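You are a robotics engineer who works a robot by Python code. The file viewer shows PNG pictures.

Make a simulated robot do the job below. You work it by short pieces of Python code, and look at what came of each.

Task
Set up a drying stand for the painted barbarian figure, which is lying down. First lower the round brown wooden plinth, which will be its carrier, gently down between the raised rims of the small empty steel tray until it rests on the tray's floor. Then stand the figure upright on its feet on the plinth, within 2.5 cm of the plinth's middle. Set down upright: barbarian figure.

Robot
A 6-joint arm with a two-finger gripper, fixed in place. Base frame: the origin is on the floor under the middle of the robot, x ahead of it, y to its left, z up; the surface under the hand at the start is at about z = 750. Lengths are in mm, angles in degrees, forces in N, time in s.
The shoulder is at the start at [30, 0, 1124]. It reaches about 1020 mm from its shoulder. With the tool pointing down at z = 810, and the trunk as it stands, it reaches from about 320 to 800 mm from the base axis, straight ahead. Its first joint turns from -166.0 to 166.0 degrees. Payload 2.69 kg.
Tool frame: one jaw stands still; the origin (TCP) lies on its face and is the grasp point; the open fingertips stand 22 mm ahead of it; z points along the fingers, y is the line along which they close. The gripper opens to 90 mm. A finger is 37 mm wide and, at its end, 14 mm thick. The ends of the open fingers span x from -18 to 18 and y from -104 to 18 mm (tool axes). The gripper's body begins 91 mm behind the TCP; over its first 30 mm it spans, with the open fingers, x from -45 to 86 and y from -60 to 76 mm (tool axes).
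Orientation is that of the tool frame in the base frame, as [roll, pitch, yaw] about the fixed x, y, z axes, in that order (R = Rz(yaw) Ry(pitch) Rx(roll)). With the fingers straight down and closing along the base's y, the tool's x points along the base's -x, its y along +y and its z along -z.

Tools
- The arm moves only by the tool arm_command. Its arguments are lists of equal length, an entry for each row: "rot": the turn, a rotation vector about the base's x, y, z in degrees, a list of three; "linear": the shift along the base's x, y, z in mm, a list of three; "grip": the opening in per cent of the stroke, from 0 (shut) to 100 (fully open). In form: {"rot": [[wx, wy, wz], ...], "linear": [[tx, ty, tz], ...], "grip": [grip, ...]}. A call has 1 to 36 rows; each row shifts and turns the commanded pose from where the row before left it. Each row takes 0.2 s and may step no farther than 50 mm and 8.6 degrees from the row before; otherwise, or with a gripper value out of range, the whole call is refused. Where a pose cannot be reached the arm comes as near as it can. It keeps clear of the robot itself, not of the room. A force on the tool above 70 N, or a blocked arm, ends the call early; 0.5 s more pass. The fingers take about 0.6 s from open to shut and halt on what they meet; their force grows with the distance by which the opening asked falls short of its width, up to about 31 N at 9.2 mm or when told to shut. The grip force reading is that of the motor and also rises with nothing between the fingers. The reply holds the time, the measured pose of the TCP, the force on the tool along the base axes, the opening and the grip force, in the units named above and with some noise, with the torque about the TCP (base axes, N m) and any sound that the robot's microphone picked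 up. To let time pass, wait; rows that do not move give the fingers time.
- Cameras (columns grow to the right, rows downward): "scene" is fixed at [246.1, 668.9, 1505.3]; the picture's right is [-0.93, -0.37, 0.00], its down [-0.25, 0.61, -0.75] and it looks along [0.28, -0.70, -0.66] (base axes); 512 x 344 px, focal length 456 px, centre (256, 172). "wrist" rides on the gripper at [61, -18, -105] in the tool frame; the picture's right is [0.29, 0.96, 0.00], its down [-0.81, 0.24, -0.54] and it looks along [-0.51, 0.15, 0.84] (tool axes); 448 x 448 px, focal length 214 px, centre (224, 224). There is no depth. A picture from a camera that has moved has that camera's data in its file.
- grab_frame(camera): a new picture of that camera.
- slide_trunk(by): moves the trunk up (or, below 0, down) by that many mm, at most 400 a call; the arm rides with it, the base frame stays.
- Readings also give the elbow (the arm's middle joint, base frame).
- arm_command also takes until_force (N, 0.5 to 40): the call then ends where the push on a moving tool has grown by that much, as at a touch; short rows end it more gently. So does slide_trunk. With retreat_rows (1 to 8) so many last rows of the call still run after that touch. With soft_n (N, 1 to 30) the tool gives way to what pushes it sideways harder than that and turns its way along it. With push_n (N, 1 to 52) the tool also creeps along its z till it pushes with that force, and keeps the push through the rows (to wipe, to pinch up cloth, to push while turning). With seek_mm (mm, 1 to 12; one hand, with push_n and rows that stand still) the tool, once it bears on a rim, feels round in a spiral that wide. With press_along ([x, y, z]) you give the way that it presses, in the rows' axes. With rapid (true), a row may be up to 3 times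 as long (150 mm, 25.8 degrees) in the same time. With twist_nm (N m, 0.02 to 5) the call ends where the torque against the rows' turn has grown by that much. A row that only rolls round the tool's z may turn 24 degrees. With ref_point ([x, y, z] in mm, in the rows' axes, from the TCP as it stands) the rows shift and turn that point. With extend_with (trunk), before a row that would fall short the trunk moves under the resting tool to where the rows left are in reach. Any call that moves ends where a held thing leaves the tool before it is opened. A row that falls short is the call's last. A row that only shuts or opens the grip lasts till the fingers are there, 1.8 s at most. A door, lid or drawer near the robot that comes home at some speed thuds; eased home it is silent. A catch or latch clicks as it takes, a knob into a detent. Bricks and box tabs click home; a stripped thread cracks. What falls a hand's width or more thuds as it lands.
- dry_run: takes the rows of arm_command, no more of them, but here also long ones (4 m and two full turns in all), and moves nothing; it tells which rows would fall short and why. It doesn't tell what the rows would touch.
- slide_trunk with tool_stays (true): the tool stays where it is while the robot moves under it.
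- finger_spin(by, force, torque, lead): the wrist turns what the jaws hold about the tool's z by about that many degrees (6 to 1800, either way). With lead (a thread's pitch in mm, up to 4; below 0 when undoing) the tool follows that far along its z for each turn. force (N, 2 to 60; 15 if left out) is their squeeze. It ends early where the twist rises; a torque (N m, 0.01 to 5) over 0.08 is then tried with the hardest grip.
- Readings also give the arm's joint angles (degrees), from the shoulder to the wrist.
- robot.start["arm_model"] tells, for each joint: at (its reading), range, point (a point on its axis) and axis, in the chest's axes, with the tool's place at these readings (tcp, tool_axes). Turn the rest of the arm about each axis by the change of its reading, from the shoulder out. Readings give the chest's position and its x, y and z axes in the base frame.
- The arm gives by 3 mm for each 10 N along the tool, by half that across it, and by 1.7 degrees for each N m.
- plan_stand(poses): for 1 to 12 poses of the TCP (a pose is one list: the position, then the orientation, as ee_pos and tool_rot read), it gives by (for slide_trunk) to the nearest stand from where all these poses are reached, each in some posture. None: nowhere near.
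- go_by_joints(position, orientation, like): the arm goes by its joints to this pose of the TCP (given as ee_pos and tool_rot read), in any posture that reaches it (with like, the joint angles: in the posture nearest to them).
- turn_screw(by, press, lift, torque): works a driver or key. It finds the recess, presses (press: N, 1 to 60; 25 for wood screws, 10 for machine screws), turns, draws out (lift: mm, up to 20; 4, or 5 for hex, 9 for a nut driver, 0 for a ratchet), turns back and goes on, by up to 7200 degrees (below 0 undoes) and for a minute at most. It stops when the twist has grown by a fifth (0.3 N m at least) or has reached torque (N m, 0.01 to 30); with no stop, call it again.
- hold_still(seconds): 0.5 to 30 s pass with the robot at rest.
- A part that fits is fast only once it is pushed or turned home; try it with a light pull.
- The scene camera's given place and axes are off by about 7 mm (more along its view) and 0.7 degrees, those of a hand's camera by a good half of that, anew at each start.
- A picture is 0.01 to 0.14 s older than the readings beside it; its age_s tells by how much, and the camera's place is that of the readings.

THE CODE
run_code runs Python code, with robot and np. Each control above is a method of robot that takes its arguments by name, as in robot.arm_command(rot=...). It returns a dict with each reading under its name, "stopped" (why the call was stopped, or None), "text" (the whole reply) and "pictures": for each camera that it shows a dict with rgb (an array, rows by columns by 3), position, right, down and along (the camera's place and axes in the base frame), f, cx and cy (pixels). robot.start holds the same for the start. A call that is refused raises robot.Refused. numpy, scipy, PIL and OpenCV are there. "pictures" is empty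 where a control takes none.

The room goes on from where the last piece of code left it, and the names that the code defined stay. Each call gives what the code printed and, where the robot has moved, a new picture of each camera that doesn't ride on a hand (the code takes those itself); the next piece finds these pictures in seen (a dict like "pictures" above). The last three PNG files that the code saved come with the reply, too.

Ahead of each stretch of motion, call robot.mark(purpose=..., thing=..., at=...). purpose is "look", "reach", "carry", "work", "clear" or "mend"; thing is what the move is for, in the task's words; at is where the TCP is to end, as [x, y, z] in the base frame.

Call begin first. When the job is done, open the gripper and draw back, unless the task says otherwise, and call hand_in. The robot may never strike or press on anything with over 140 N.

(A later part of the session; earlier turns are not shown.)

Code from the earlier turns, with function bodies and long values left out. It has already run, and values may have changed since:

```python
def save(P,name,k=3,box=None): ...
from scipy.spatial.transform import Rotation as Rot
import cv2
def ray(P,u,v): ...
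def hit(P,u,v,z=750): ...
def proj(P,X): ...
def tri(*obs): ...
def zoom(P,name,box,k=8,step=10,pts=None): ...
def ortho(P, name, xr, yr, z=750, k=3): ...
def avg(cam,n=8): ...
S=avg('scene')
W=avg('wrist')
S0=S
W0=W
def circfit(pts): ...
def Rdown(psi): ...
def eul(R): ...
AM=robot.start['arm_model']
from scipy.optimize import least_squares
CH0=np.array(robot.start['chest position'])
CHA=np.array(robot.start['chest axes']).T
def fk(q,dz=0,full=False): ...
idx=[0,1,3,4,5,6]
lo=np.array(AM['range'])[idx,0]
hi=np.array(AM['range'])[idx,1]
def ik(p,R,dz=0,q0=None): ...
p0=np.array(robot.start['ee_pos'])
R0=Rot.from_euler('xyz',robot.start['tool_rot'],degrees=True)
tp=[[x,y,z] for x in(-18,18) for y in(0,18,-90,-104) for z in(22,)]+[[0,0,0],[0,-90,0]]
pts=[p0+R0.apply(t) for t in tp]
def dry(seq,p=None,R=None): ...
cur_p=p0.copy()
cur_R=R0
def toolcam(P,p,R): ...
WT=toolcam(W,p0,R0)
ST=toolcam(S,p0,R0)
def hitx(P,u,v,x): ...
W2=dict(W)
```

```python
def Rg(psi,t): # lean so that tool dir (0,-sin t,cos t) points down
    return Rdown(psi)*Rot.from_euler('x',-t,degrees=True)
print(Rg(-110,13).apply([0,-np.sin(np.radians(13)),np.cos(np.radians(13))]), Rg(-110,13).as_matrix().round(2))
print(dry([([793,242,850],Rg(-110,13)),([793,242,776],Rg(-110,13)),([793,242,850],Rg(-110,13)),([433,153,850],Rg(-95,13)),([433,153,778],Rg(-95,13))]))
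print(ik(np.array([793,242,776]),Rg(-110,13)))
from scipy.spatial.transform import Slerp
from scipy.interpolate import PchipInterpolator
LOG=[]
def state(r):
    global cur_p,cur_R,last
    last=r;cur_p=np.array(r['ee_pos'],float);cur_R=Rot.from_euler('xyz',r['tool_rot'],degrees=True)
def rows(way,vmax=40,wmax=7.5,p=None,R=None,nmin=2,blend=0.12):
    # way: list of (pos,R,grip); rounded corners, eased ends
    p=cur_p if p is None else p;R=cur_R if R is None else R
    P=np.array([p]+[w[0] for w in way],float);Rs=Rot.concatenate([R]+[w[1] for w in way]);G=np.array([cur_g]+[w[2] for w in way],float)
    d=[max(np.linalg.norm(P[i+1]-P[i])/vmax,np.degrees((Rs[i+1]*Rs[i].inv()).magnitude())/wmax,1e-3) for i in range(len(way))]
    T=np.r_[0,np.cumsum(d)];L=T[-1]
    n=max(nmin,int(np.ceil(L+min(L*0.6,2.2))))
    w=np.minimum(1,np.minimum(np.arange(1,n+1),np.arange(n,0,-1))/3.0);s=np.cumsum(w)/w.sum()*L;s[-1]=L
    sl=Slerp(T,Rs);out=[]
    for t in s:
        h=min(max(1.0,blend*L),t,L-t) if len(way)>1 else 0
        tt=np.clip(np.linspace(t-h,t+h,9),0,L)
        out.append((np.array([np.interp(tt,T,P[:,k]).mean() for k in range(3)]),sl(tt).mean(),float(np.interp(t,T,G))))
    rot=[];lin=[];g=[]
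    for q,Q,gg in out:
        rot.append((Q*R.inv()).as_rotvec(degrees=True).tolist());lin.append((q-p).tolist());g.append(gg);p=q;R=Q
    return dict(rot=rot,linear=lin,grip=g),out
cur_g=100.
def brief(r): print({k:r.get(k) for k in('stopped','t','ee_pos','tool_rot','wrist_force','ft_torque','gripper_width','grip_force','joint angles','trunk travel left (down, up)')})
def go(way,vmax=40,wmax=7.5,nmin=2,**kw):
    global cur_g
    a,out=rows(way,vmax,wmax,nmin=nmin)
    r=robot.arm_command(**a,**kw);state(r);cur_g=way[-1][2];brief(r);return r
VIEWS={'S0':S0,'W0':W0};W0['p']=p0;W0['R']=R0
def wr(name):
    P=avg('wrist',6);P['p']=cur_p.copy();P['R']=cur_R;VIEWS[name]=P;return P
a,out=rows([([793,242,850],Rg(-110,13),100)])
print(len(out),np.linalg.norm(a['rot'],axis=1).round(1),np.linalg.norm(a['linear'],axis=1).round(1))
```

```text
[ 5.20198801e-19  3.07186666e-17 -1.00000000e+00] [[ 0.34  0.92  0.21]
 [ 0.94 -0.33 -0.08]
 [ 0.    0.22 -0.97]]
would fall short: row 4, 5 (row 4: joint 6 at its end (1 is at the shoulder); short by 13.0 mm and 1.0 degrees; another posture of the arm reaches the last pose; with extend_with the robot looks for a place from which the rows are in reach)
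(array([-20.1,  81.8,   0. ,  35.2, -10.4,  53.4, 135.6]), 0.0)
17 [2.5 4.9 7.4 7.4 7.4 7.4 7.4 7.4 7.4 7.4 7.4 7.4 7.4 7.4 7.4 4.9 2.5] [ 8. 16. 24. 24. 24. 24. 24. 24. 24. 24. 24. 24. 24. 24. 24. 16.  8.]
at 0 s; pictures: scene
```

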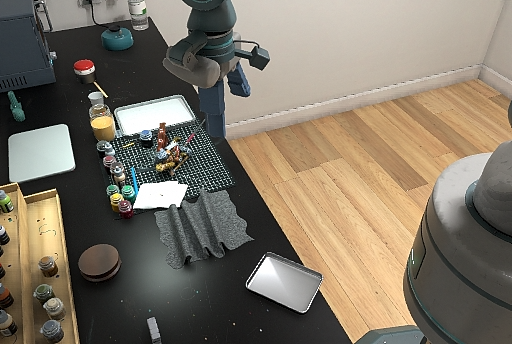

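```python
def chk(way,dz,p=None,R=None,q=None,every=4):
    a,out=rows(way,p=p,R=R);q=AM['at'] if q is None else q
    for i,(pp,RR,g) in enumerate(out):
        q,e=ik(pp,RR,dz,q)
        if i%every==0 or e>0.5 or i==len(out)-1: print(i,pp.round(),q,e)
    return q
for dz in(-140,-180):
    print(dz)
    q=chk([([793,242,850],Rg(-110,13),100),([793,242,776],Rg(-110,13),100)],dz,p=p0+[0,0,dz],every=6)
    q=chk([([793,242,840],Rg(-110,13),100),([433,153,840],Rg(-95,13),100),([433,153,778],Rg(-95,13),100)],dz,p=np.array([793,242,776.]),R=Rg(-110,13),q=q,every=2)
```

```text
-140
0 [545. 121. 931.] [-13.1  22.9   0.  100.6   0.2  56.3  15.4] 0.0
6 [640. 167. 900.] [-15.4  35.2   0.   85.4  -0.2  53.5  59. ] 0.0
12 [741. 217. 867.] [-18.5  51.3   0.   61.1  -5.9  57.9 108.5] 0.0
18 [793. 242. 776.] [-20.1  68.7   0.   40.7  -9.5  60.9 134. ] 0.0
0 [793. 242. 789.] [-20.1  67.9   0.   40.4  -9.4  62.  133.8] 0.0
2 [770. 236. 829.] [-20.2  59.7   0.   50.8  -9.5  59.7 133.4] 0.0
4 [707. 221. 840.] [-20.7  47.6   0.   73.2 -10.3  49.3 133.1] 0.0
6 [633. 202. 840.] [-21.3  37.5   0.   92.5 -11.5  39.8 132.8] 0.0
8 [558. 184. 840.] [-22.1  28.9   0.  108.5 -13.   32.3 132.8] 0.0
10 [485. 166. 839.] [-23.2  21.1   0.  122.5 -15.1  26.  133.4] 0.0
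12 [435. 154. 814.] [-24.2  19.1   0.  132.  -20.3  18.5 138. ] 0.0
14 [433. 153. 778.] [-24.3  24.    0.  133.1 -28.9  13.2 146.9] 0.0
-180
0 [545. 121. 892.] [-13.1  22.8   0.  100.6   0.2  56.4  15.5] 0.0
6 [640. 167. 876.] [-15.4  34.3   0.   84.4  -0.2  55.5  59. ] 0.0
12 [741. 217. 859.] [-18.5  49.8   0.   59.1  -5.6  61.5 108.1] 0.0
18 [793. 242. 776.] [-20.1  66.3   0.   39.4  -9.2  64.6 133.3] 0.0
0 [793. 242. 789.] [-20.1  65.7   0.   38.7  -9.1  65.9 133.1] 0.0
2 [770. 236. 829.] [-20.2  57.7   0.   48.5  -9.1  63.9 132.6] 0.0
4 [707. 221. 840.] [-20.7  45.1   0.   71.3  -9.7  53.6 132.2] 0.0
6 [633. 202. 840.] [-21.3  34.5   0.   90.9 -10.5  44.3 131.5] 0.0
8 [558. 184. 840.] [-22.1  25.4   0.  106.9 -11.5  37.3 130.9] 0.0
10 [485. 166. 839.] [-23.2  16.9   0.  120.8 -12.5  31.7 130.5] 0.0
12 [435. 154. 814.] [-24.2  14.    0.  130.6 -15.3  24.7 132.6] 0.0
14 [433. 153. 778.] [-24.3  18.4   0.  132.3 -19.8  19.  137.4] 0.0
at 0 s; pictures: none, as the robot has not moved
```

```python
robot.mark(purpose='reach',thing='round brown wooden plinth',at=[793,242,850])
r=robot.slide_trunk(by=-160);state(r);brief(r)
W1=wr('W1')
t=dry([([793,242,850],Rg(-110,13)),([793,242,776],Rg(-110,13)),([793,242,850],Rg(-110,13)),([433,153,850],Rg(-95,13)),([433,153,778],Rg(-95,13))]);print(t)
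if t.startswith('every'):
    go([([792,243,850],Rg(-110,13),100)])
    W2=wr('W2');save(W2,'b.png',2.5)
save(W1,'a.png',2.5)
```

```text
{'stopped': None, 't': 2.5, 'ee_pos': [537.7, 118.5, 914.4], 'tool_rot': [-179.9, -0.1, -180.0], 'wrist_force': [0.0, -0.2, 0.6], 'ft_torque': [-0.02, 0.01, 0.02], 'gripper_width': 90.2, 'grip_force': 0.2, 'joint angles': [-13.2, 21.5, 0.0, 101.9, -0.1, 56.6, 13.2], 'trunk travel left (down, up)': [-33.0, 507.0]}
every row is in reach
{'stopped': None, 't': 6.4, 'ee_pos': [793.4, 243.8, 848.9], 'tool_rot': [167.0, 0.3, 69.9], 'wrist_force': [0.0, 0.0, -0.1], 'ft_torque': [0.0, 0.01, -0.01], 'gripper_width': 90.2, 'grip_force': 0.1, 'joint angles': [-20.3, 63.7, 0.0, 36.1, -9.1, 70.5, 132.7], 'trunk travel left (down, up)': [-33.0, 507.0]}
at 6 s; pictures: scene, b.png, a.png
```

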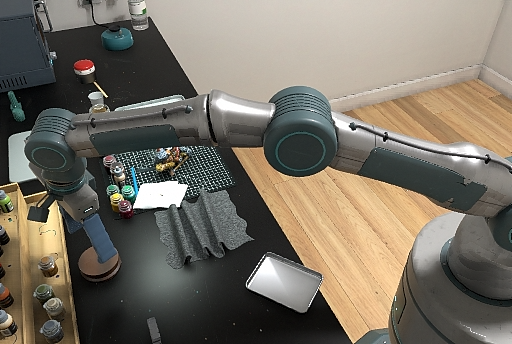

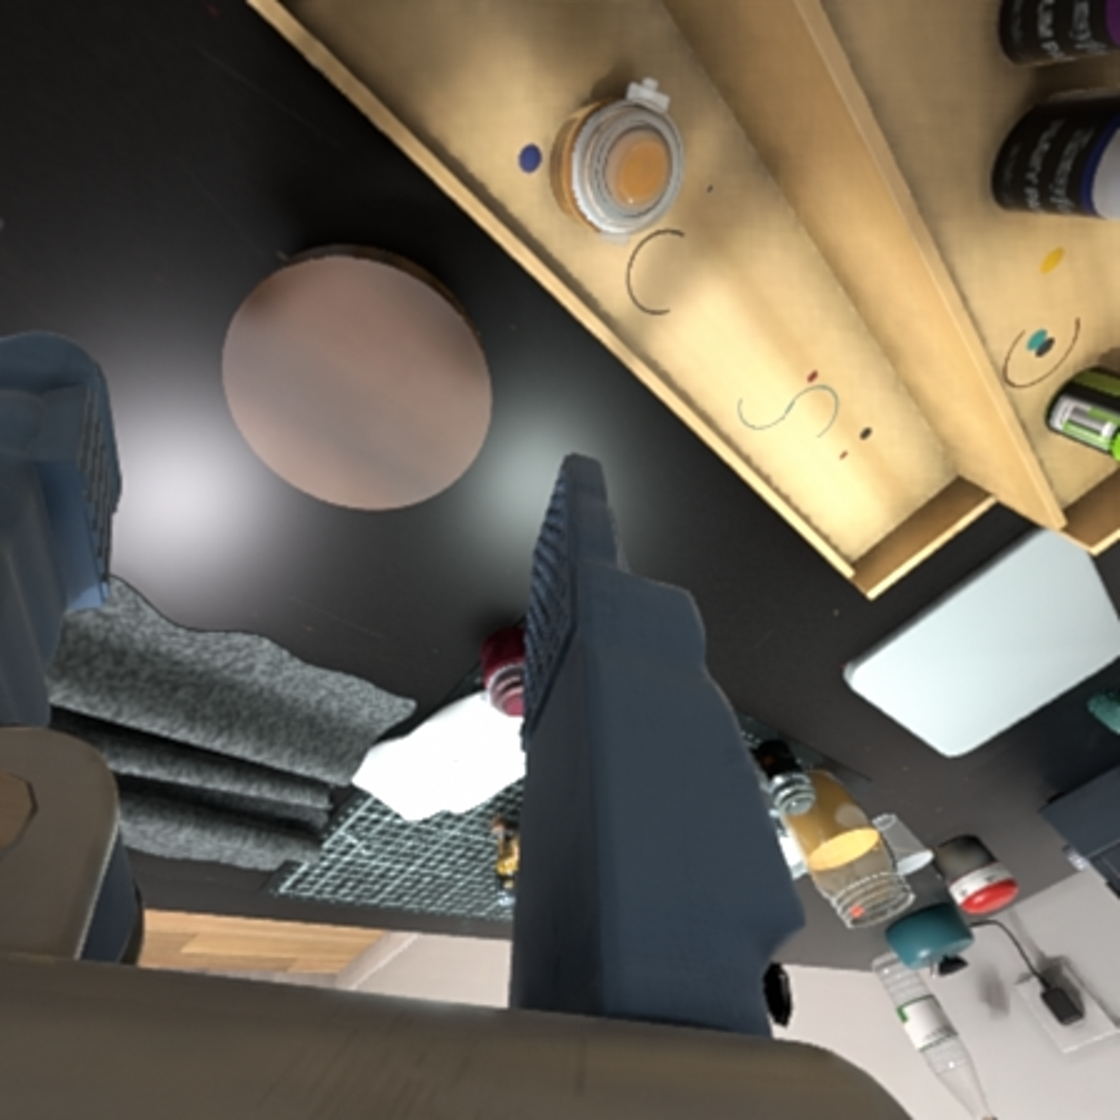

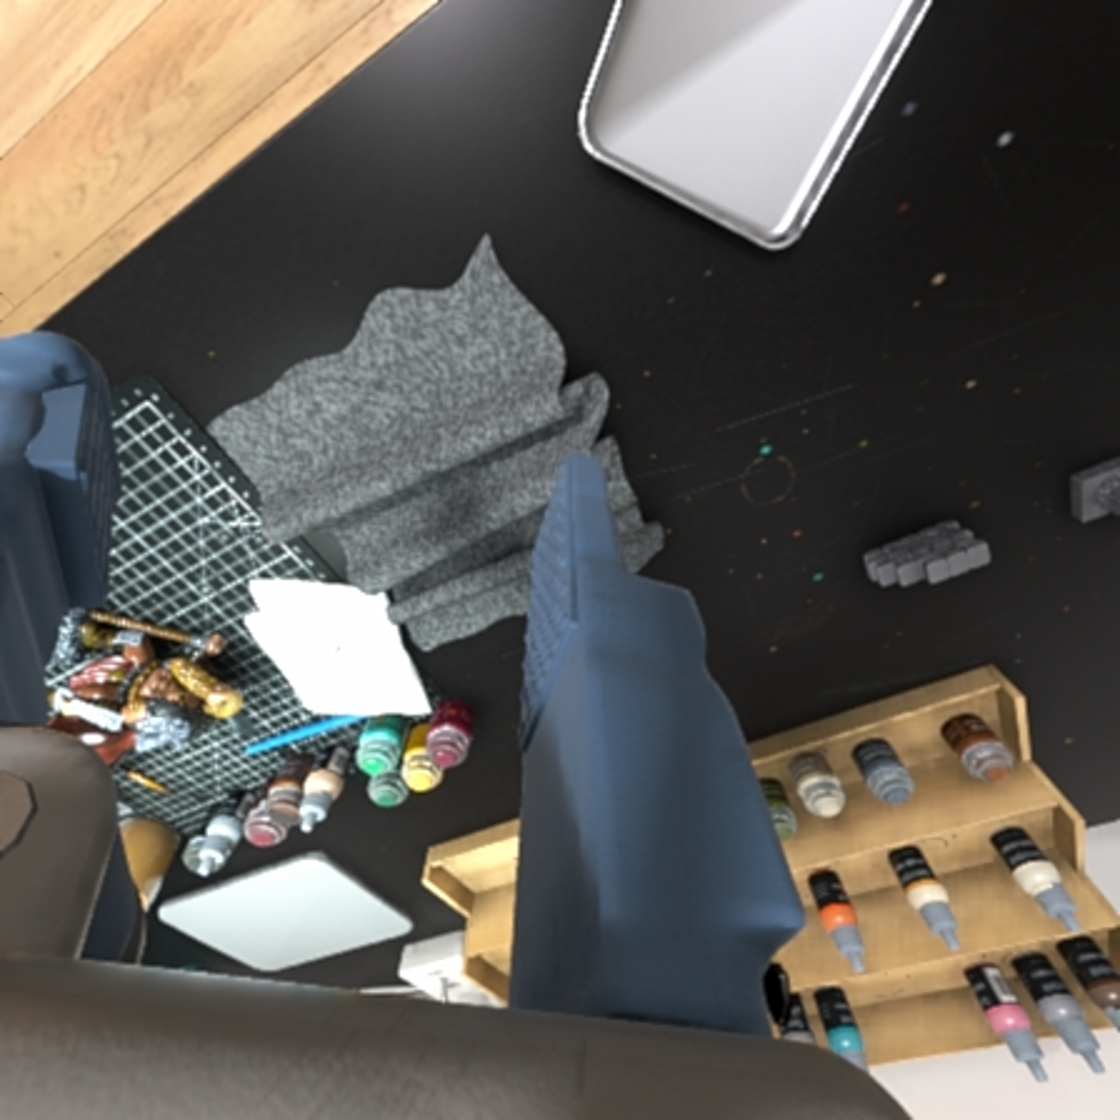

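```python
def cen(P,u,v,r=2.5):
    im=P['rgb']
    for it in range(3):
        u0,v0=int(u),int(v);R_=int(r+3)
        pa=im[v0-R_:v0+R_+1,u0-R_:u0+R_+1];yy,xx=np.mgrid[v0-R_:v0+R_+1,u0-R_:u0+R_+1]+.5
        if pa.shape[:2]!=xx.shape: return u,v
        d=np.hypot(xx-u,yy-v);bg=np.median(pa[(d>r)&(d<r+2)],0)
        w=np.linalg.norm(pa-bg,axis=2)*(d<=r);w=np.maximum(w-0.3*w.max(),0)
        u,v=(w*xx).sum()/w.sum(),(w*yy).sum()/w.sum()
    return u,v
sc={'S0':3,'W0':2,'W1':2.5,'W2':2.5}
F={'white':dict(W0=(666,137),W1=(1005,139),S0=(781,990)),'tan':dict(W0=(641,207),W1=(938,279),S0=(701,971)),'teal':dict(W0=(559,301),W1=(766,450),S0=(592,875)),
'teal2':dict(W0=(594,378),W1=(818,577),S0=(420,933)),'red':dict(W0=(620,170),W1=(903,207),S0=(750,939)),'bg':dict(W0=(617,122),W1=(909,107),S0=(802,931)),'tan2':dict(W0=(665,264),W1=(970,384),S0=(613,1013)),
'grey':dict(W0=(571,425),W1=(773,649),S0=(365,903)),'yel':dict(W0=(265,246),W1=(211,353)),
'Rblue':dict(W2=(530,158),S0=(172,828)),'Rred':dict(W2=(812,376),S0=(122,702)),'Rdark':dict(W2=(866,433),S0=(116,662))}
OBS=[]
for n,d in F.items():
    for v,(a,b) in d.items():
        u,w_=cen(VIEWS[v],a/sc[v],b/sc[v],7 if (n=='Rblue' and v=='W2') else 4 if v in('W1','W2') else 2.5);OBS.append((n,v,u,w_))
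    print(n,tri(*[(VIEWS[v],u,w_) for m,v,u,w_ in OBS if m==n]))
def edgepts(P,c,r,z,n=48,span=4):
    g=cv2.GaussianBlur(P['rgb'].astype(np.float32),(0,0),0.5);out=[]
    for a in np.linspace(0,2*np.pi,n,endpoint=False):
        rr=np.linspace(r-span,r+span,81);X=np.c_[c[0]+rr*np.cos(a),c[1]+rr*np.sin(a),np.full(81,z)];uv=proj(P,X)
        from scipy.ndimage import map_coordinates
        val=np.stack([map_coordinates(g[...,k],[uv[:,1]-.5,uv[:,0]-.5],order=3) for k in range(3)],1)
        gr=np.linalg.norm(np.gradient(val,axis=0),axis=1);i=gr.argmax()
        if 3<i<77: out.append(uv[i])
    return np.array(out)
tw=[(222,370),(250,293),(335,254),(420,281),(478,340),(492,400),(455,478),(375,510),(290,483),(240,432)]
for z in(760,765,770,775): print(z,circfit([hit(W2,u/2.5,v/2.5,z) for u,v in tw]))
c,r_,_=circfit([hit(W2,u/2.5,v/2.5,770) for u,v in tw]);E2=edgepts(W2,c,r_,770,span=2);print(circfit([hit(W2,*e,770) for e in E2]))
ES=edgepts(S0,(753.2,256.9),39.3,770,span=3);print(circfit([hit(S0,*e,770) for e in ES]))
```

```text
white (array([399.1, 265.8, 745.2]), [0.5, 0.7, 0.4])
tan (array([449.3, 272.7, 745.2]), [0.5, 0.4, 0.1])
teal (array([544.5, 236.9, 745. ]), [0.3, 0.9, 1.1])
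teal2 (array([615.5, 311.1, 743.1]), [5.8, 3.9, 9.6])
red (array([430.4, 241. , 744.4]), [0.5, 0.4, 0.1])
bg (array([402.1, 223. , 744.6]), [0.5, 0.7, 0.6])
tan2 (array([484.2, 318.2, 746. ]), [0.4, 0.4, 0.2])
grey (array([668.9, 309.5, 746.5]), [0.4, 1.3, 1.6])
yel (array([576.2, -41.4, 754.5]), [0.4, 0.4])
Rblue (array([808.4, 317.5, 762.2]), [0.3, 0.3])
Rred (array([912.2, 244.8, 764.7]), [0.4, 0.4])
Rdark (array([936.5, 221.7, 773.1]), [0.4, 0.4])
760 (array([747. , 255.6]), np.float64(42.5), 0.4)
765 (array([747.8, 257.3]), np.float64(41.3), 0.39)
770 (array([748.6, 258.9]), np.float64(40.2), 0.38)
775 (array([749.4, 260.6]), np.float64(39.1), 0.37)
(array([748.7, 258.6]), np.float64(40.2), 0.12)
(array([753.1, 257.1]), np.float64(39.1), 0.28)
at 6 s; pictures: none, as the robot has not moved
```

```python
OBS=[o for o in OBS if not(o[0]=='teal2' and o[1]=='S0')]
for n in('W0','W1','W2'): 
    T=toolcam(VIEWS[n],VIEWS[n]['p'],VIEWS[n]['R']);print(n,T['position'].round(1),T['along'].round(4),T['right'].round(4))
def corr(P,x):
    Q=dict(P)
    if 'R' in P:
        Q['position']=P['position']+P['R'].apply(x[0:3]);D=Rot.from_rotvec(P['R'].apply(x[3:6]),degrees=True)
    else:
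        Q['position']=P['position']+x[6:9];D=Rot.from_rotvec(x[9:12],degrees=True)
    for k in('right','down','along'):Q[k]=D.apply(P[k])
    return Q
names=list(F);onT=[n for n in names if n[0]!='R']
X0={n:tri(*[(VIEWS[v],u,w_) for m,v,u,w_ in OBS if m==n])[0] for n in names}
CIRC=[('W2',E2),('S0',ES)]
def res(x):
    V={k:corr(P,x) for k,P in VIEWS.items()};r=[]
    X={n:x[17+3*i:20+3*i] for i,n in enumerate(names)}
    for n,v,u,w_ in OBS: r+=list((proj(V[v],X[n])-[u,w_])/0.35)
    for n in onT: r.append((X[n][2]-x[16])/0.3)
    for v,E in CIRC:
        for e in E: r.append((np.linalg.norm(hit(V[v],*e,x[14])[:2]-x[12:14])-x[15])/(0.5 if v[0]=='W' else 1.5))
    r+=list(x[0:3]/2.5)+list(x[3:6]/0.3)+list(x[6:9]/5)+list(x[9:12]/0.5)+[(x[16]-750)/4]
    return np.array(r)
x0=np.r_[np.zeros(12),749,258,770,40,748,np.concatenate([X0[n] for n in names])]
sol=least_squares(res,x0,loss='soft_l1');CAL=sol.x
sd=np.sqrt(np.diag(np.linalg.inv(sol.jac.T@sol.jac)))
np.set_printoptions(suppress=True,linewidth=150)
print(CAL[:17].round(2));print(sd[:17].round(2));print(np.round(sol.fun[:2*len(OBS)]*.35,1))
C2=corr(W2,CAL);ortho(C2,'a.png',(680,860),(170,350),CAL[14],5)
zoom(avg('scene'),'b.png',(10,150,150,300),7)
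```

```text
W0 [  62.7  -16.3 -105. ] [-0.515   0.1546  0.8432] [2.885e-01 9.575e-01 7.000e-04]
W1 [  60.   -17.5 -105.5] [-0.5136  0.1554  0.8438] [ 0.2882  0.9576 -0.001 ]
W2 [  63.3  -17.8 -105.1] [-0.5139  0.1524  0.8442] [0.287  0.9579 0.0018]
[ -1.17   3.54   0.33   0.17   0.06  -0.04   1.52  -1.11   0.63  -0.15   0.05   0.2  752.12 258.53 776.13  38.87 750.26]
[1.05 1.49 2.03 0.12 0.08 0.25 4.01 4.13 3.77 0.28 0.23 0.25 1.14 0.87 2.37 0.27 2.3 ]
[ 0.  -0.  -0.   0.  -0.  -0.  -0.   0.  -0.   0.   0.1  0.  -0.1  0.   0.  -0.1 -0.2 -0.  -0.1  0.1  0.1 -0.   0.  -0.1  0.  -0.  -0.1 -0.1  0.1
 -0.1 -0.   0.1  0.1  0.  -0.1  0.1  0.   0.   0.1  0.1 -0.   0.1  0.1  0.   0.1 -0.1 -0.3 -0.1  0.2  0.  -0.   0.  -0.1  0.  -0.   0.  -0.   0.
  0.1 -0.   0.1  0. ]
at 6 s; pictures: a.png, b.png
```

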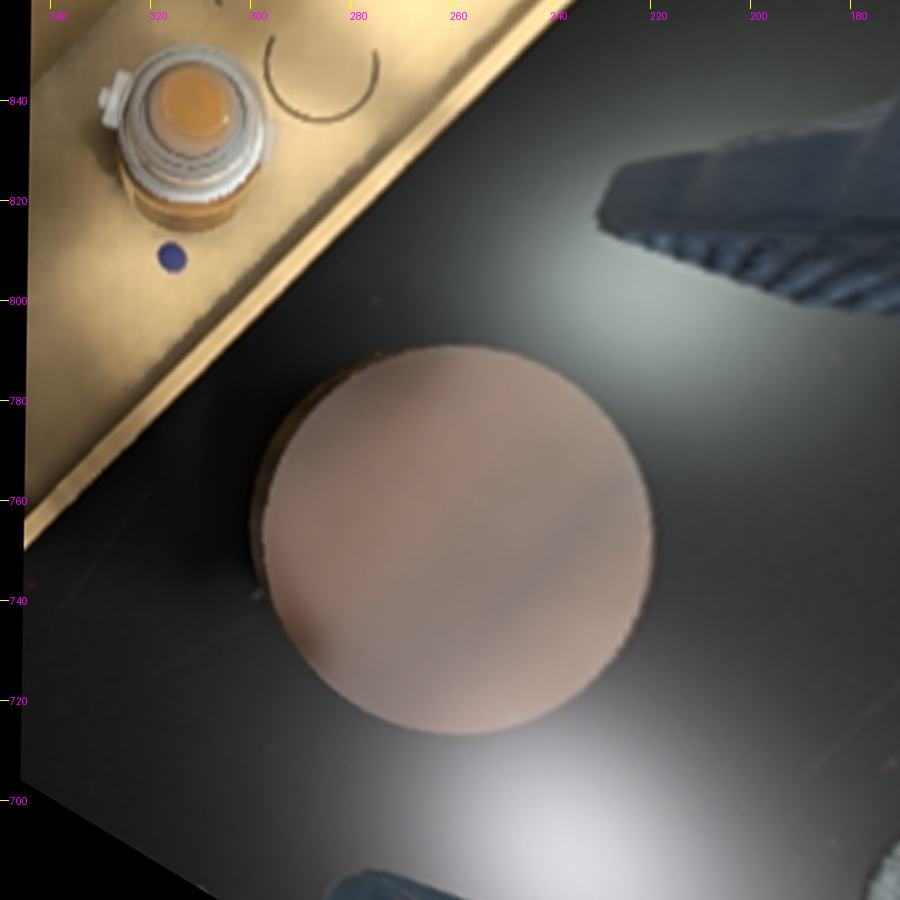

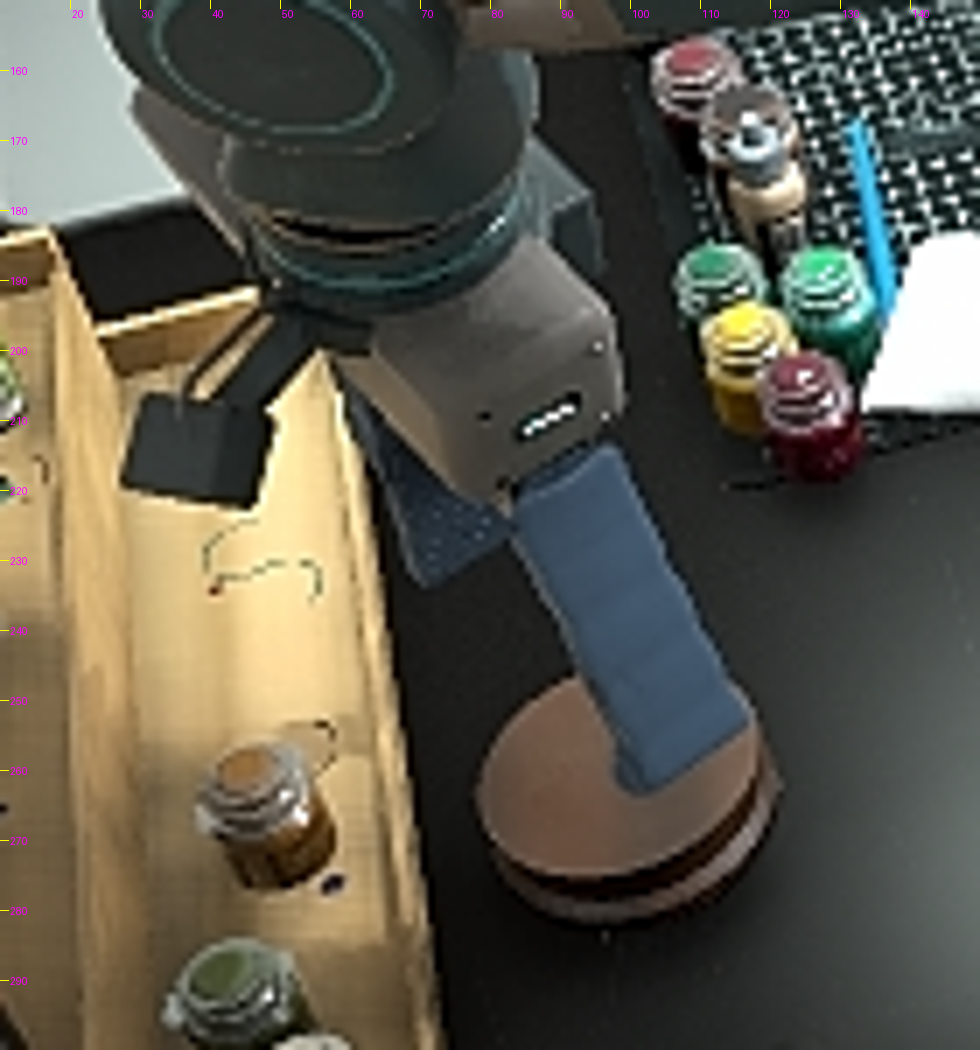

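```python
S2=avg('scene');VIEWS['S2']=S2
CS=corr(S0,CAL);C0=corr(W0,CAL);C1=corr(W1,CAL)
A=toolcam(CS,p0,R0);B=toolcam(CS,cur_p,cur_R);WT=toolcam(C2,cur_p,cur_R)
print('WT',WT['position'])
def hity(P,u,v,y):
    o,d=ray(P,u,v);return (o+d*(y-o[1])/d[1]).round(1).tolist()
print('S0 mov tip',[hity(A,242,96.3,y) for y in(-92,-98,-104)])
print('S2 mov tip',[hity(B,109.5,259,y) for y in(-92,-98,-104,-110)])
print('S0 fix tip',[hity(A,217,137,y) for y in(0,4,8)])
print('S2 fix tip',[hity(B,77,230.2,y) for y in(0,4,8)])
print('W',hitx(WT,20,134,15),hitx(WT,35,154,14),hitx(WT,32,191,14),hitx(WT,226,182,15),hitx(WT,229,250,15),hitx(WT,209,298,-15))
for z in(765,):
    ortho(CS,'a.png',(310,480),(80,230),z,5);ortho(C0,'b.png',(310,480),(80,230),z,5);ortho(C1,'c.png',(310,480),(80,230),z,5)
```

```text
WT [  62.10087438  -14.28479397 -104.80341813]
S0 mov tip [[4.2, -92.0, 2.1], [1.5, -98.0, 6.1], [-1.2, -104.0, 10.2]]
S2 mov tip [[-5.5, -92.0, 21.9], [-2.4, -98.0, 9.8], [0.8, -104.0, -2.4], [4.0, -110.0, -14.5]]
S0 fix tip [[-2.6, 0.0, 31.0], [-0.5, 4.0, 27.6], [1.7, 8.0, 24.2]]
S2 fix tip [[3.4, 0.0, 20.6], [1.8, 4.0, 27.2], [0.1, 8.0, 33.8]]
W [  15.  -105.8    7.6] [ 14.  -88.7  -7.5] [ 14.  -70.  -36.1] [15.   0.6 22.7] [ 15.    1.5 -44. ] [-15.    1.7 -42.3]
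at 6 s; pictures: a.png, b.png, c.png
```

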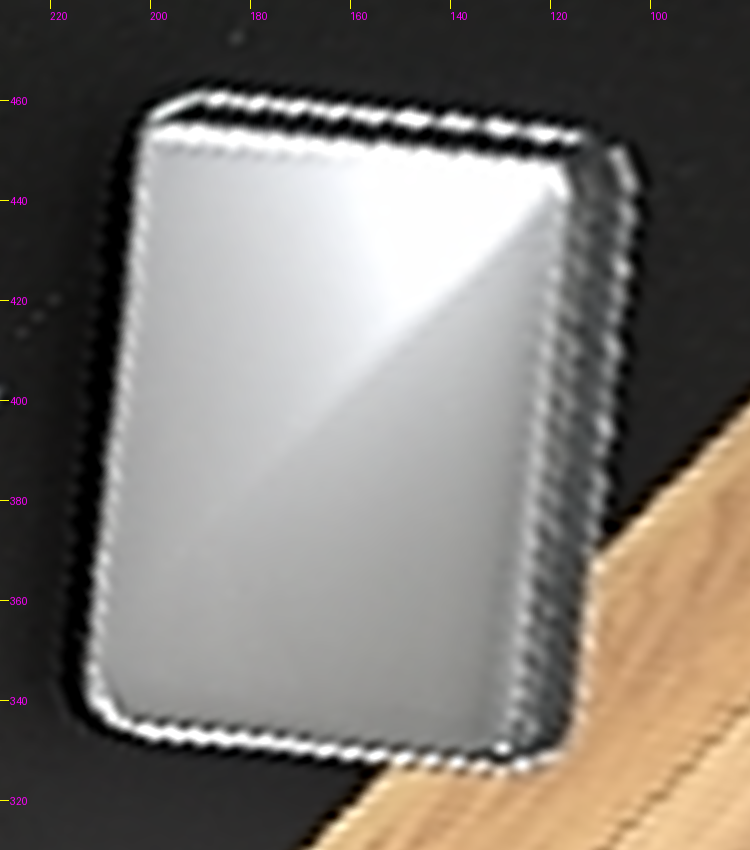

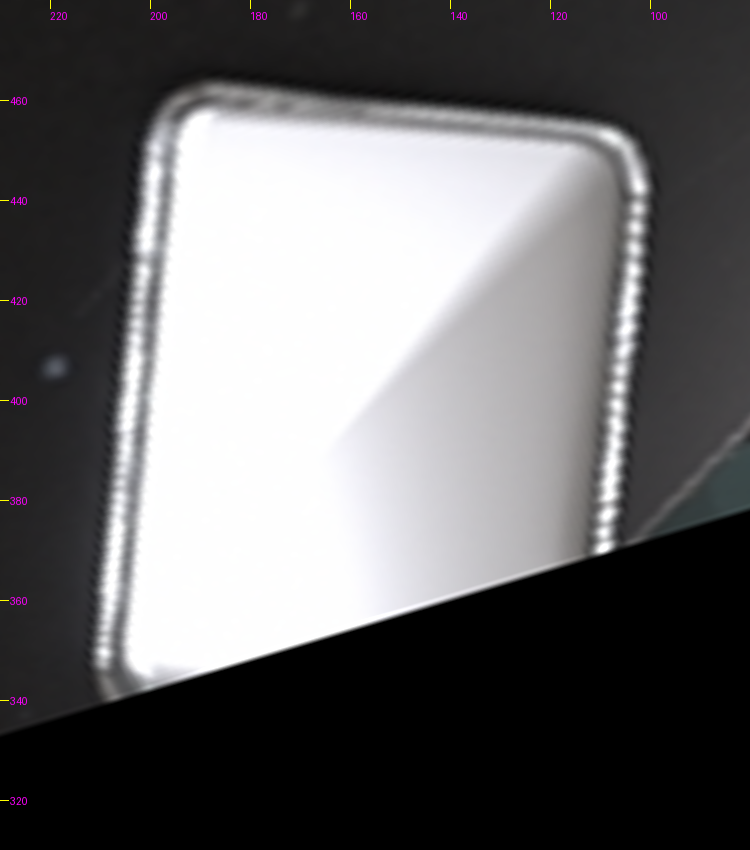

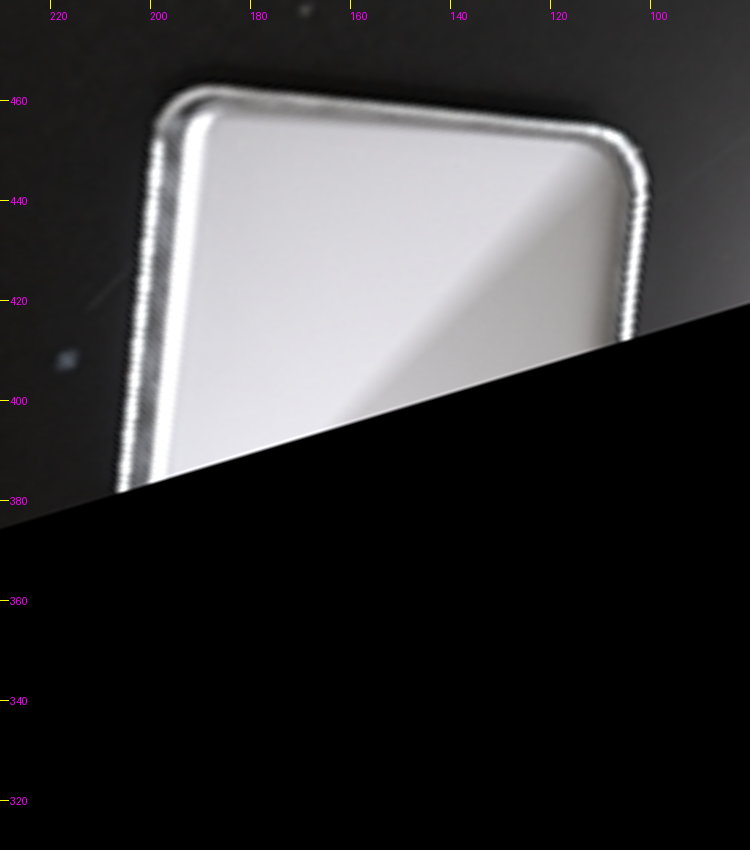

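```python
g=robot.grab_frame(camera='wrist');print([k for k in g])
ps=np.array([robot.grab_frame(camera='wrist')['pictures']['wrist']['position'] for _ in range(10)]);print(ps.mean(0),ps.std(0),W2['position'])
print(W0['position'],W1['position'],last['text'])
```

```text
['stopped', 'text', 'taken', 'pictures']
[776.8 317.8 947. ] [0. 0. 0.] [776.8 317.8 947. ]
[ 477.3  101.9 1178. ] [ 477.9  101.2 1020. ] t: 6.4
ee_pos: [793.4, 243.8, 848.9]
tool_rot: [167.0, 0.3, 69.9]
wrist_force: [0.0, 0.0, -0.1]
ft_torque: [0.0, 0.01, -0.01]
gripper_width: 90.2
grip_force: 0.1
joint angles: [-20.3, 63.7, 0.0, 36.1, -9.1, 70.5, 132.7]
elbow: [386.9, 133.9, 1109.1]
joints allow a turn about the tool's z of: [40.0, -300.0]
trunk travel left (down, up): [-33.0, 507.0]
chest position: [4.7, 1.1, 963.7]
chest axes: [[1.0, 0.0, -0.0043], [0.0, 1.0, -0.0014], [0.0043, 0.0014, 1.0]]
at 6 s; pictures: none, as the robot has not moved
```

```python
RP=Rg(-110,12);e=np.array([.9397,-.342,0])
robot.mark(purpose='reach',thing='round brown wooden plinth',at=[788,245.5,786])
go([([789,245,814],RP,100)],vmax=20)
W3=wr('W3');C3=corr(W3,CAL)
E3=edgepts(C3,CAL[12:14],CAL[15],CAL[14],span=2.5);print(len(E3),circfit([hit(C3,*e_,CAL[14]) for e_ in E3]))
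print(toolcam(W3,cur_p,cur_R)['position'])
zoom(C3,'a.png',(0,60,330,330),3.2,20,pts=[hit(C3,*e_,CAL[14]) for e_ in E3])
```

```text
{'stopped': None, 't': 7.7, 'ee_pos': [789.4, 245.1, 814.5], 'tool_rot': [167.9, -0.4, 69.9], 'wrist_force': [0.3, -0.3, -0.4], 'ft_torque': [-0.01, 0.03, -0.02], 'gripper_width': 90.2, 'grip_force': 0.0, 'joint angles': [-20.1, 64.1, 0.0, 40.4, -8.3, 66.0, 133.0], 'trunk travel left (down, up)': [-33.0, 507.0]}
39 (array([752.3, 259. ]), np.float64(38.4), 1.24)
[  62.31695977  -17.59783933 -102.73866154]
at 8 s; pictures: scene, a.png
```

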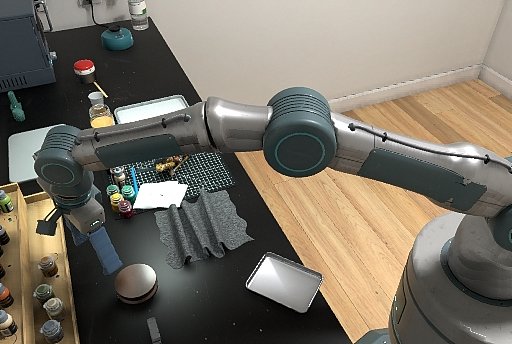

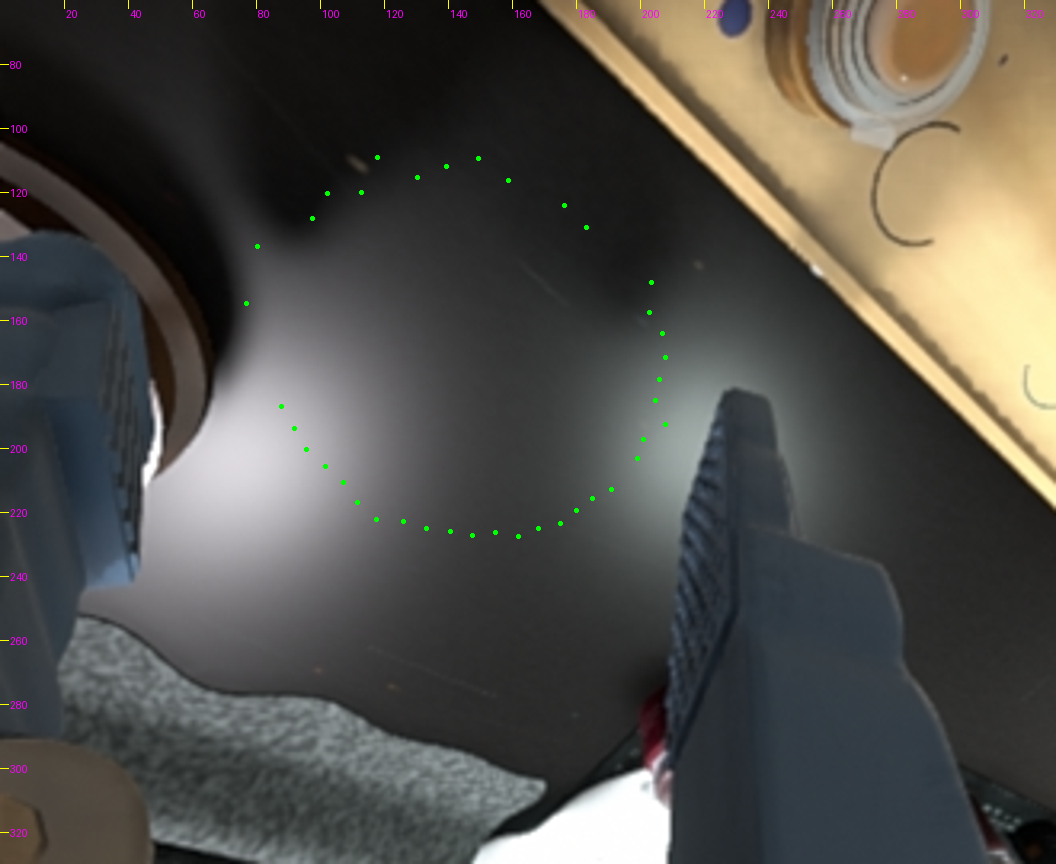

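```python
S3=avg('scene');VIEWS['S3']=S3;CS3=corr(S3,CAL)
c=hit(CS3,135.5,281,776);print(c)
for it in range(3):
    E=edgepts(CS3,c[:2],38.9,CAL[14],span=4 if it==0 else 2.5);c,r_,s_=circfit([hit(CS3,*e_,CAL[14]) for e_ in E]);print(c,r_,s_,len(E))
zoom(CS3,'a.png',(60,205,180,325),8,pts=[hit(CS3,*e_,CAL[14]) for e_ in E]);save(S3,'b.png',2.5);save(W3,'c.png',2)
print(cur_p+cur_R.apply([0,-99.5,6.5]),cur_p+cur_R.apply([0,0,22]))
```

```text
[655.02137505 274.69006136 776.        ]
[656.1 273.4] 38.9 0.23 48
[656.1 273.3] 38.8 0.26 48
[656.1 273.3] 38.8 0.26 48
[699.38087684 278.2446208  787.2880251 ] [793.78234419 243.65620502 792.989293  ]
at 8 s; pictures: a.png, b.png, c.png
```

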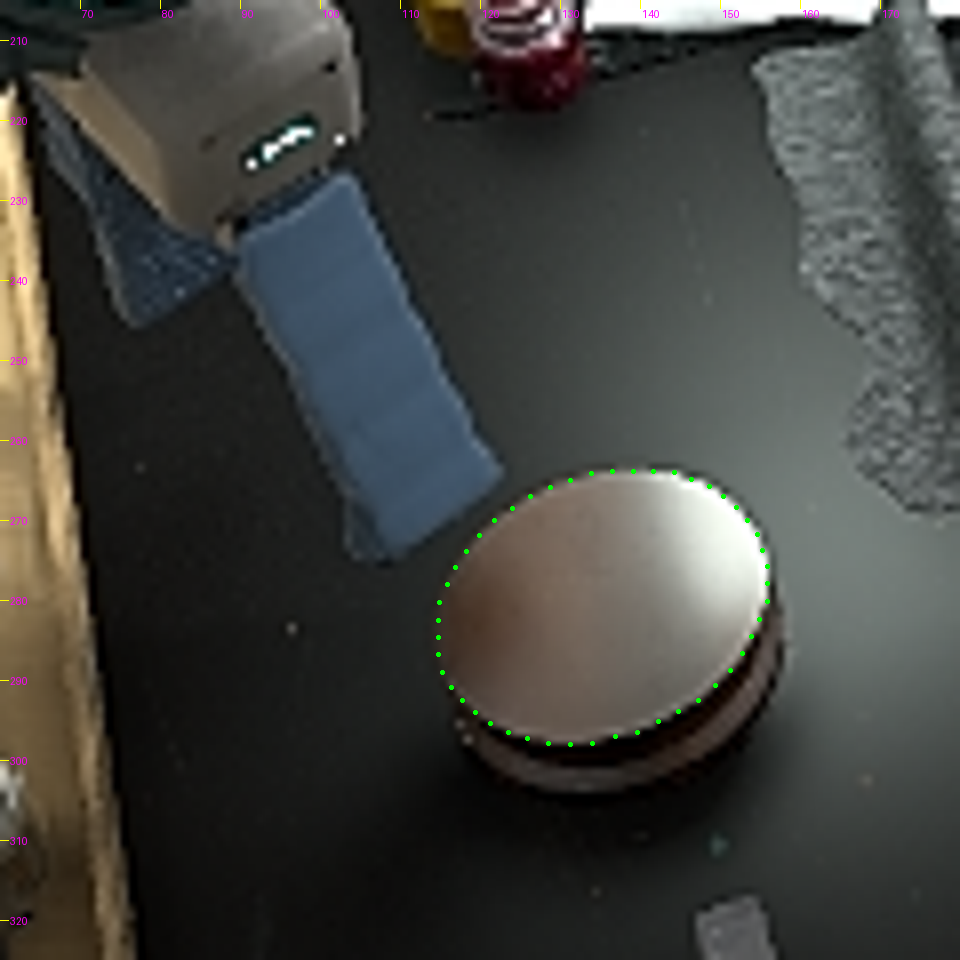

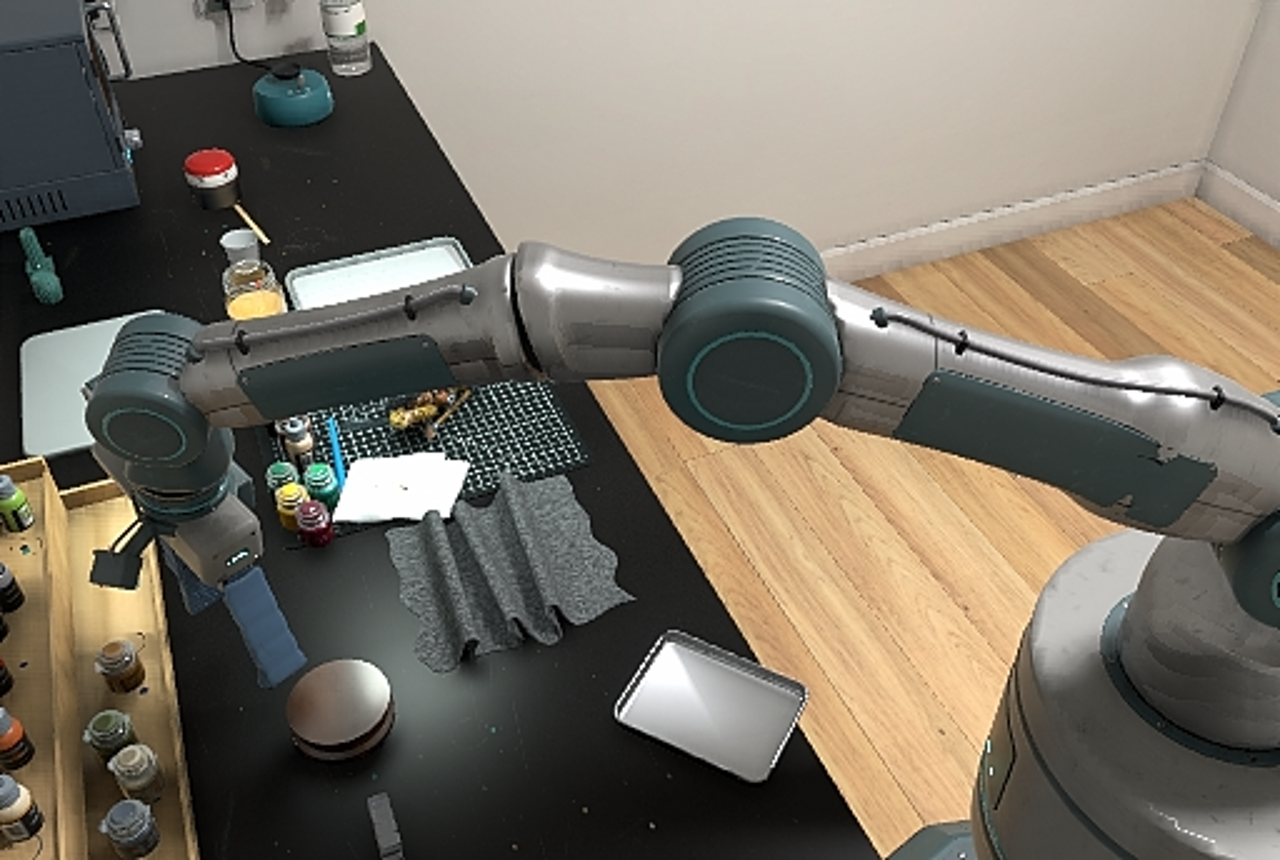

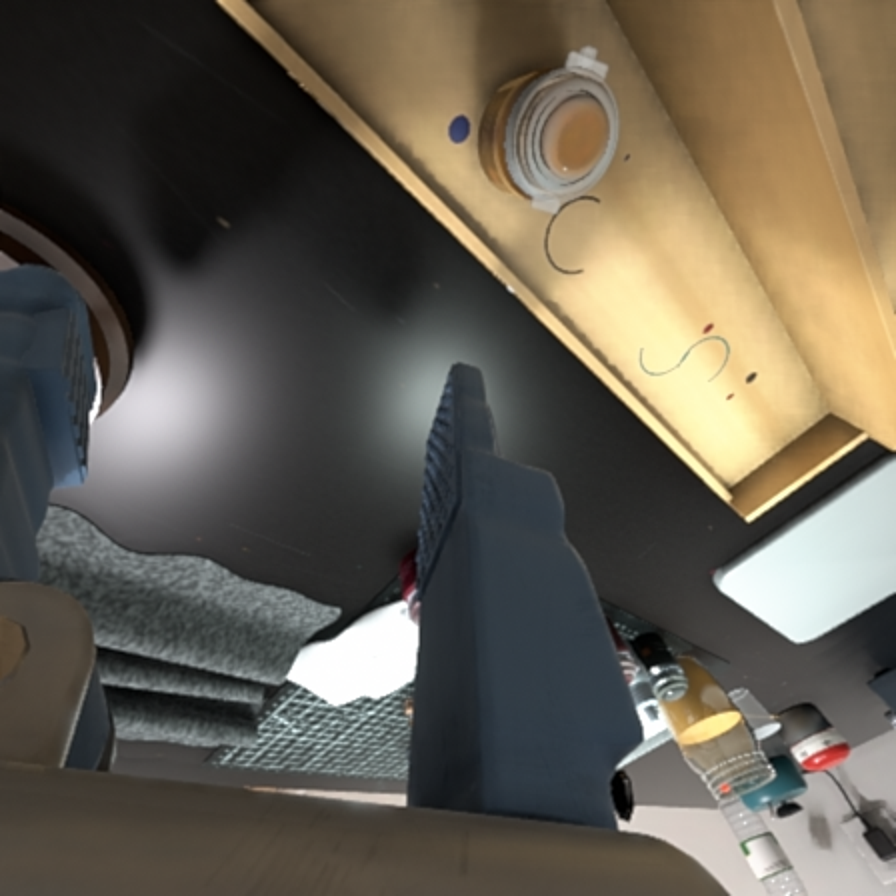

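```python
PSI=-95.5;RP=Rg(PSI,12);e=np.array([-np.sin(np.radians(PSI)),np.cos(np.radians(PSI)),0])
PC=np.array([656.1,273.3,776.1]);G=PC+38.5*e
robot.mark(purpose='reach',thing='round brown wooden plinth',at=[float(G[0]),float(G[1]),786])
go([([775,249,836],Rg(-108,12),100),([G[0]+8,G[1]-2,836],RP,100),([G[0],G[1],817],RP,100)],vmax=25)
W4=wr('W4');C4=corr(W4,CAL)
E4=edgepts(C4,PC[:2],CAL[15],CAL[14],span=3.5);print(len(E4),circfit([hit(C4,*e_,CAL[14]) for e_ in E4]))
print(toolcam(W4,cur_p,cur_R)['position'])
zoom(C4,'a.png',(0,0,448,448),2.5,20,pts=[hit(C4,*e_,CAL[14]) for e_ in E4])
```

```text
{'stopped': None, 't': 10.5, 'ee_pos': [693.4, 268.2, 818.5], 'tool_rot': [168.3, 0.2, 84.6], 'wrist_force': [0.1, -0.3, 0.1], 'ft_torque': [-0.02, -0.04, -0.03], 'gripper_width': 90.2, 'grip_force': 0.2, 'joint angles': [-24.0, 47.5, 0.0, 72.9, -7.8, 49.5, 123.9], 'trunk travel left (down, up)': [-33.0, 507.0]}
48 (array([656.7, 273.6]), np.float64(39.0), 0.82)
[  61.36235166  -18.21283134 -104.27465931]
at 10 s; pictures: scene, a.png
```

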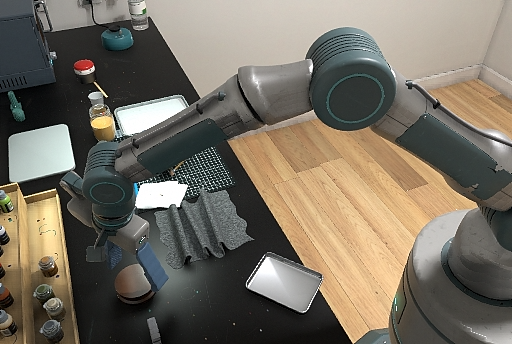

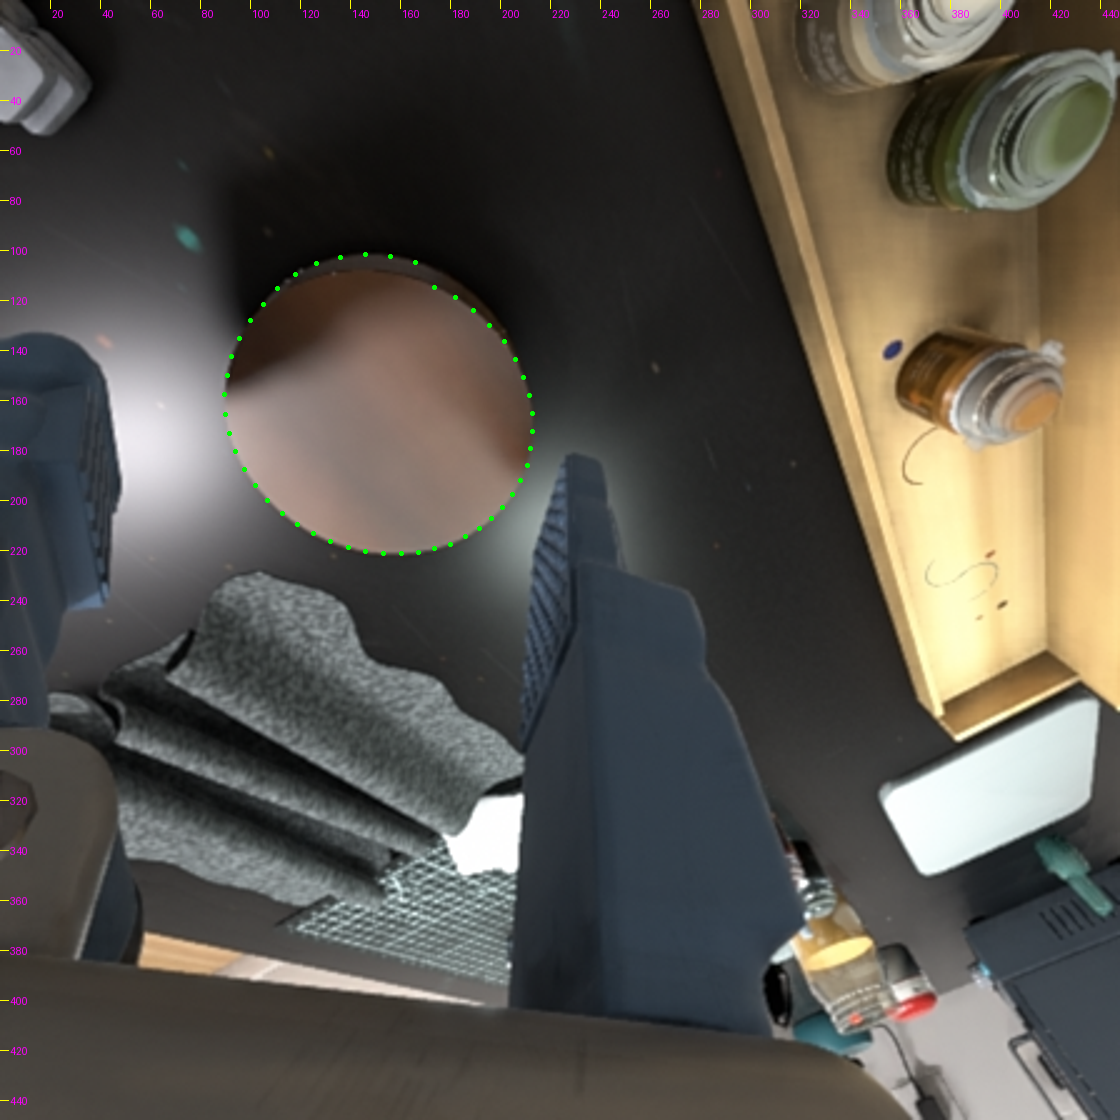

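```python
def rcirc(P,E,z):
    X=np.array([hit(P,*e_,z)[:2] for e_ in E]);c,r,_=circfit(X)
    s=least_squares(lambda x:np.linalg.norm(X-x[:2],axis=1)-x[2],[*c,r],loss='cauchy',f_scale=0.2)
    return s.x.round(2),int((abs(s.fun)<.4).sum())
x,n=rcirc(C4,E4,776.1);print(x,n)
PC[:2]=x[:2];G=PC+38*e;G[2]=786
print(G)
r=go([(G,RP,100)],vmax=8,until_force=5)
W5=wr('W5');C5=corr(W5,CAL)
E5=edgepts(C5,PC[:2],CAL[15],CAL[14],span=2.5);print(len(E5),rcirc(C5,E5,776.1))
print(toolcam(W5,cur_p,cur_R)['position'])
zoom(C5,'a.png',(0,60,330,330),3.2,20);zoom(avg('scene'),'b.png',(80,215,190,325),8)
```

```text
[656.78 272.87  38.65] 41
[694.60505554 269.2278614  786.        ]
{'stopped': None, 't': 12.4, 'ee_pos': [694.6, 269.5, 785.9], 'tool_rot': [167.9, 0.1, 84.6], 'wrist_force': [0.3, 0.1, -0.3], 'ft_torque': [0.01, -0.06, 0.0], 'gripper_width': 90.2, 'grip_force': 0.0, 'joint angles': [-24.0, 49.8, 0.0, 73.8, -8.4, 46.0, 124.7], 'trunk travel left (down, up)': [-33.0, 507.0]}
46 (array([656.29, 273.41,  38.55]), 39)
[  61.85643837  -18.25945843 -104.76312906]
at 12 s; pictures: scene, a.png, b.png
```

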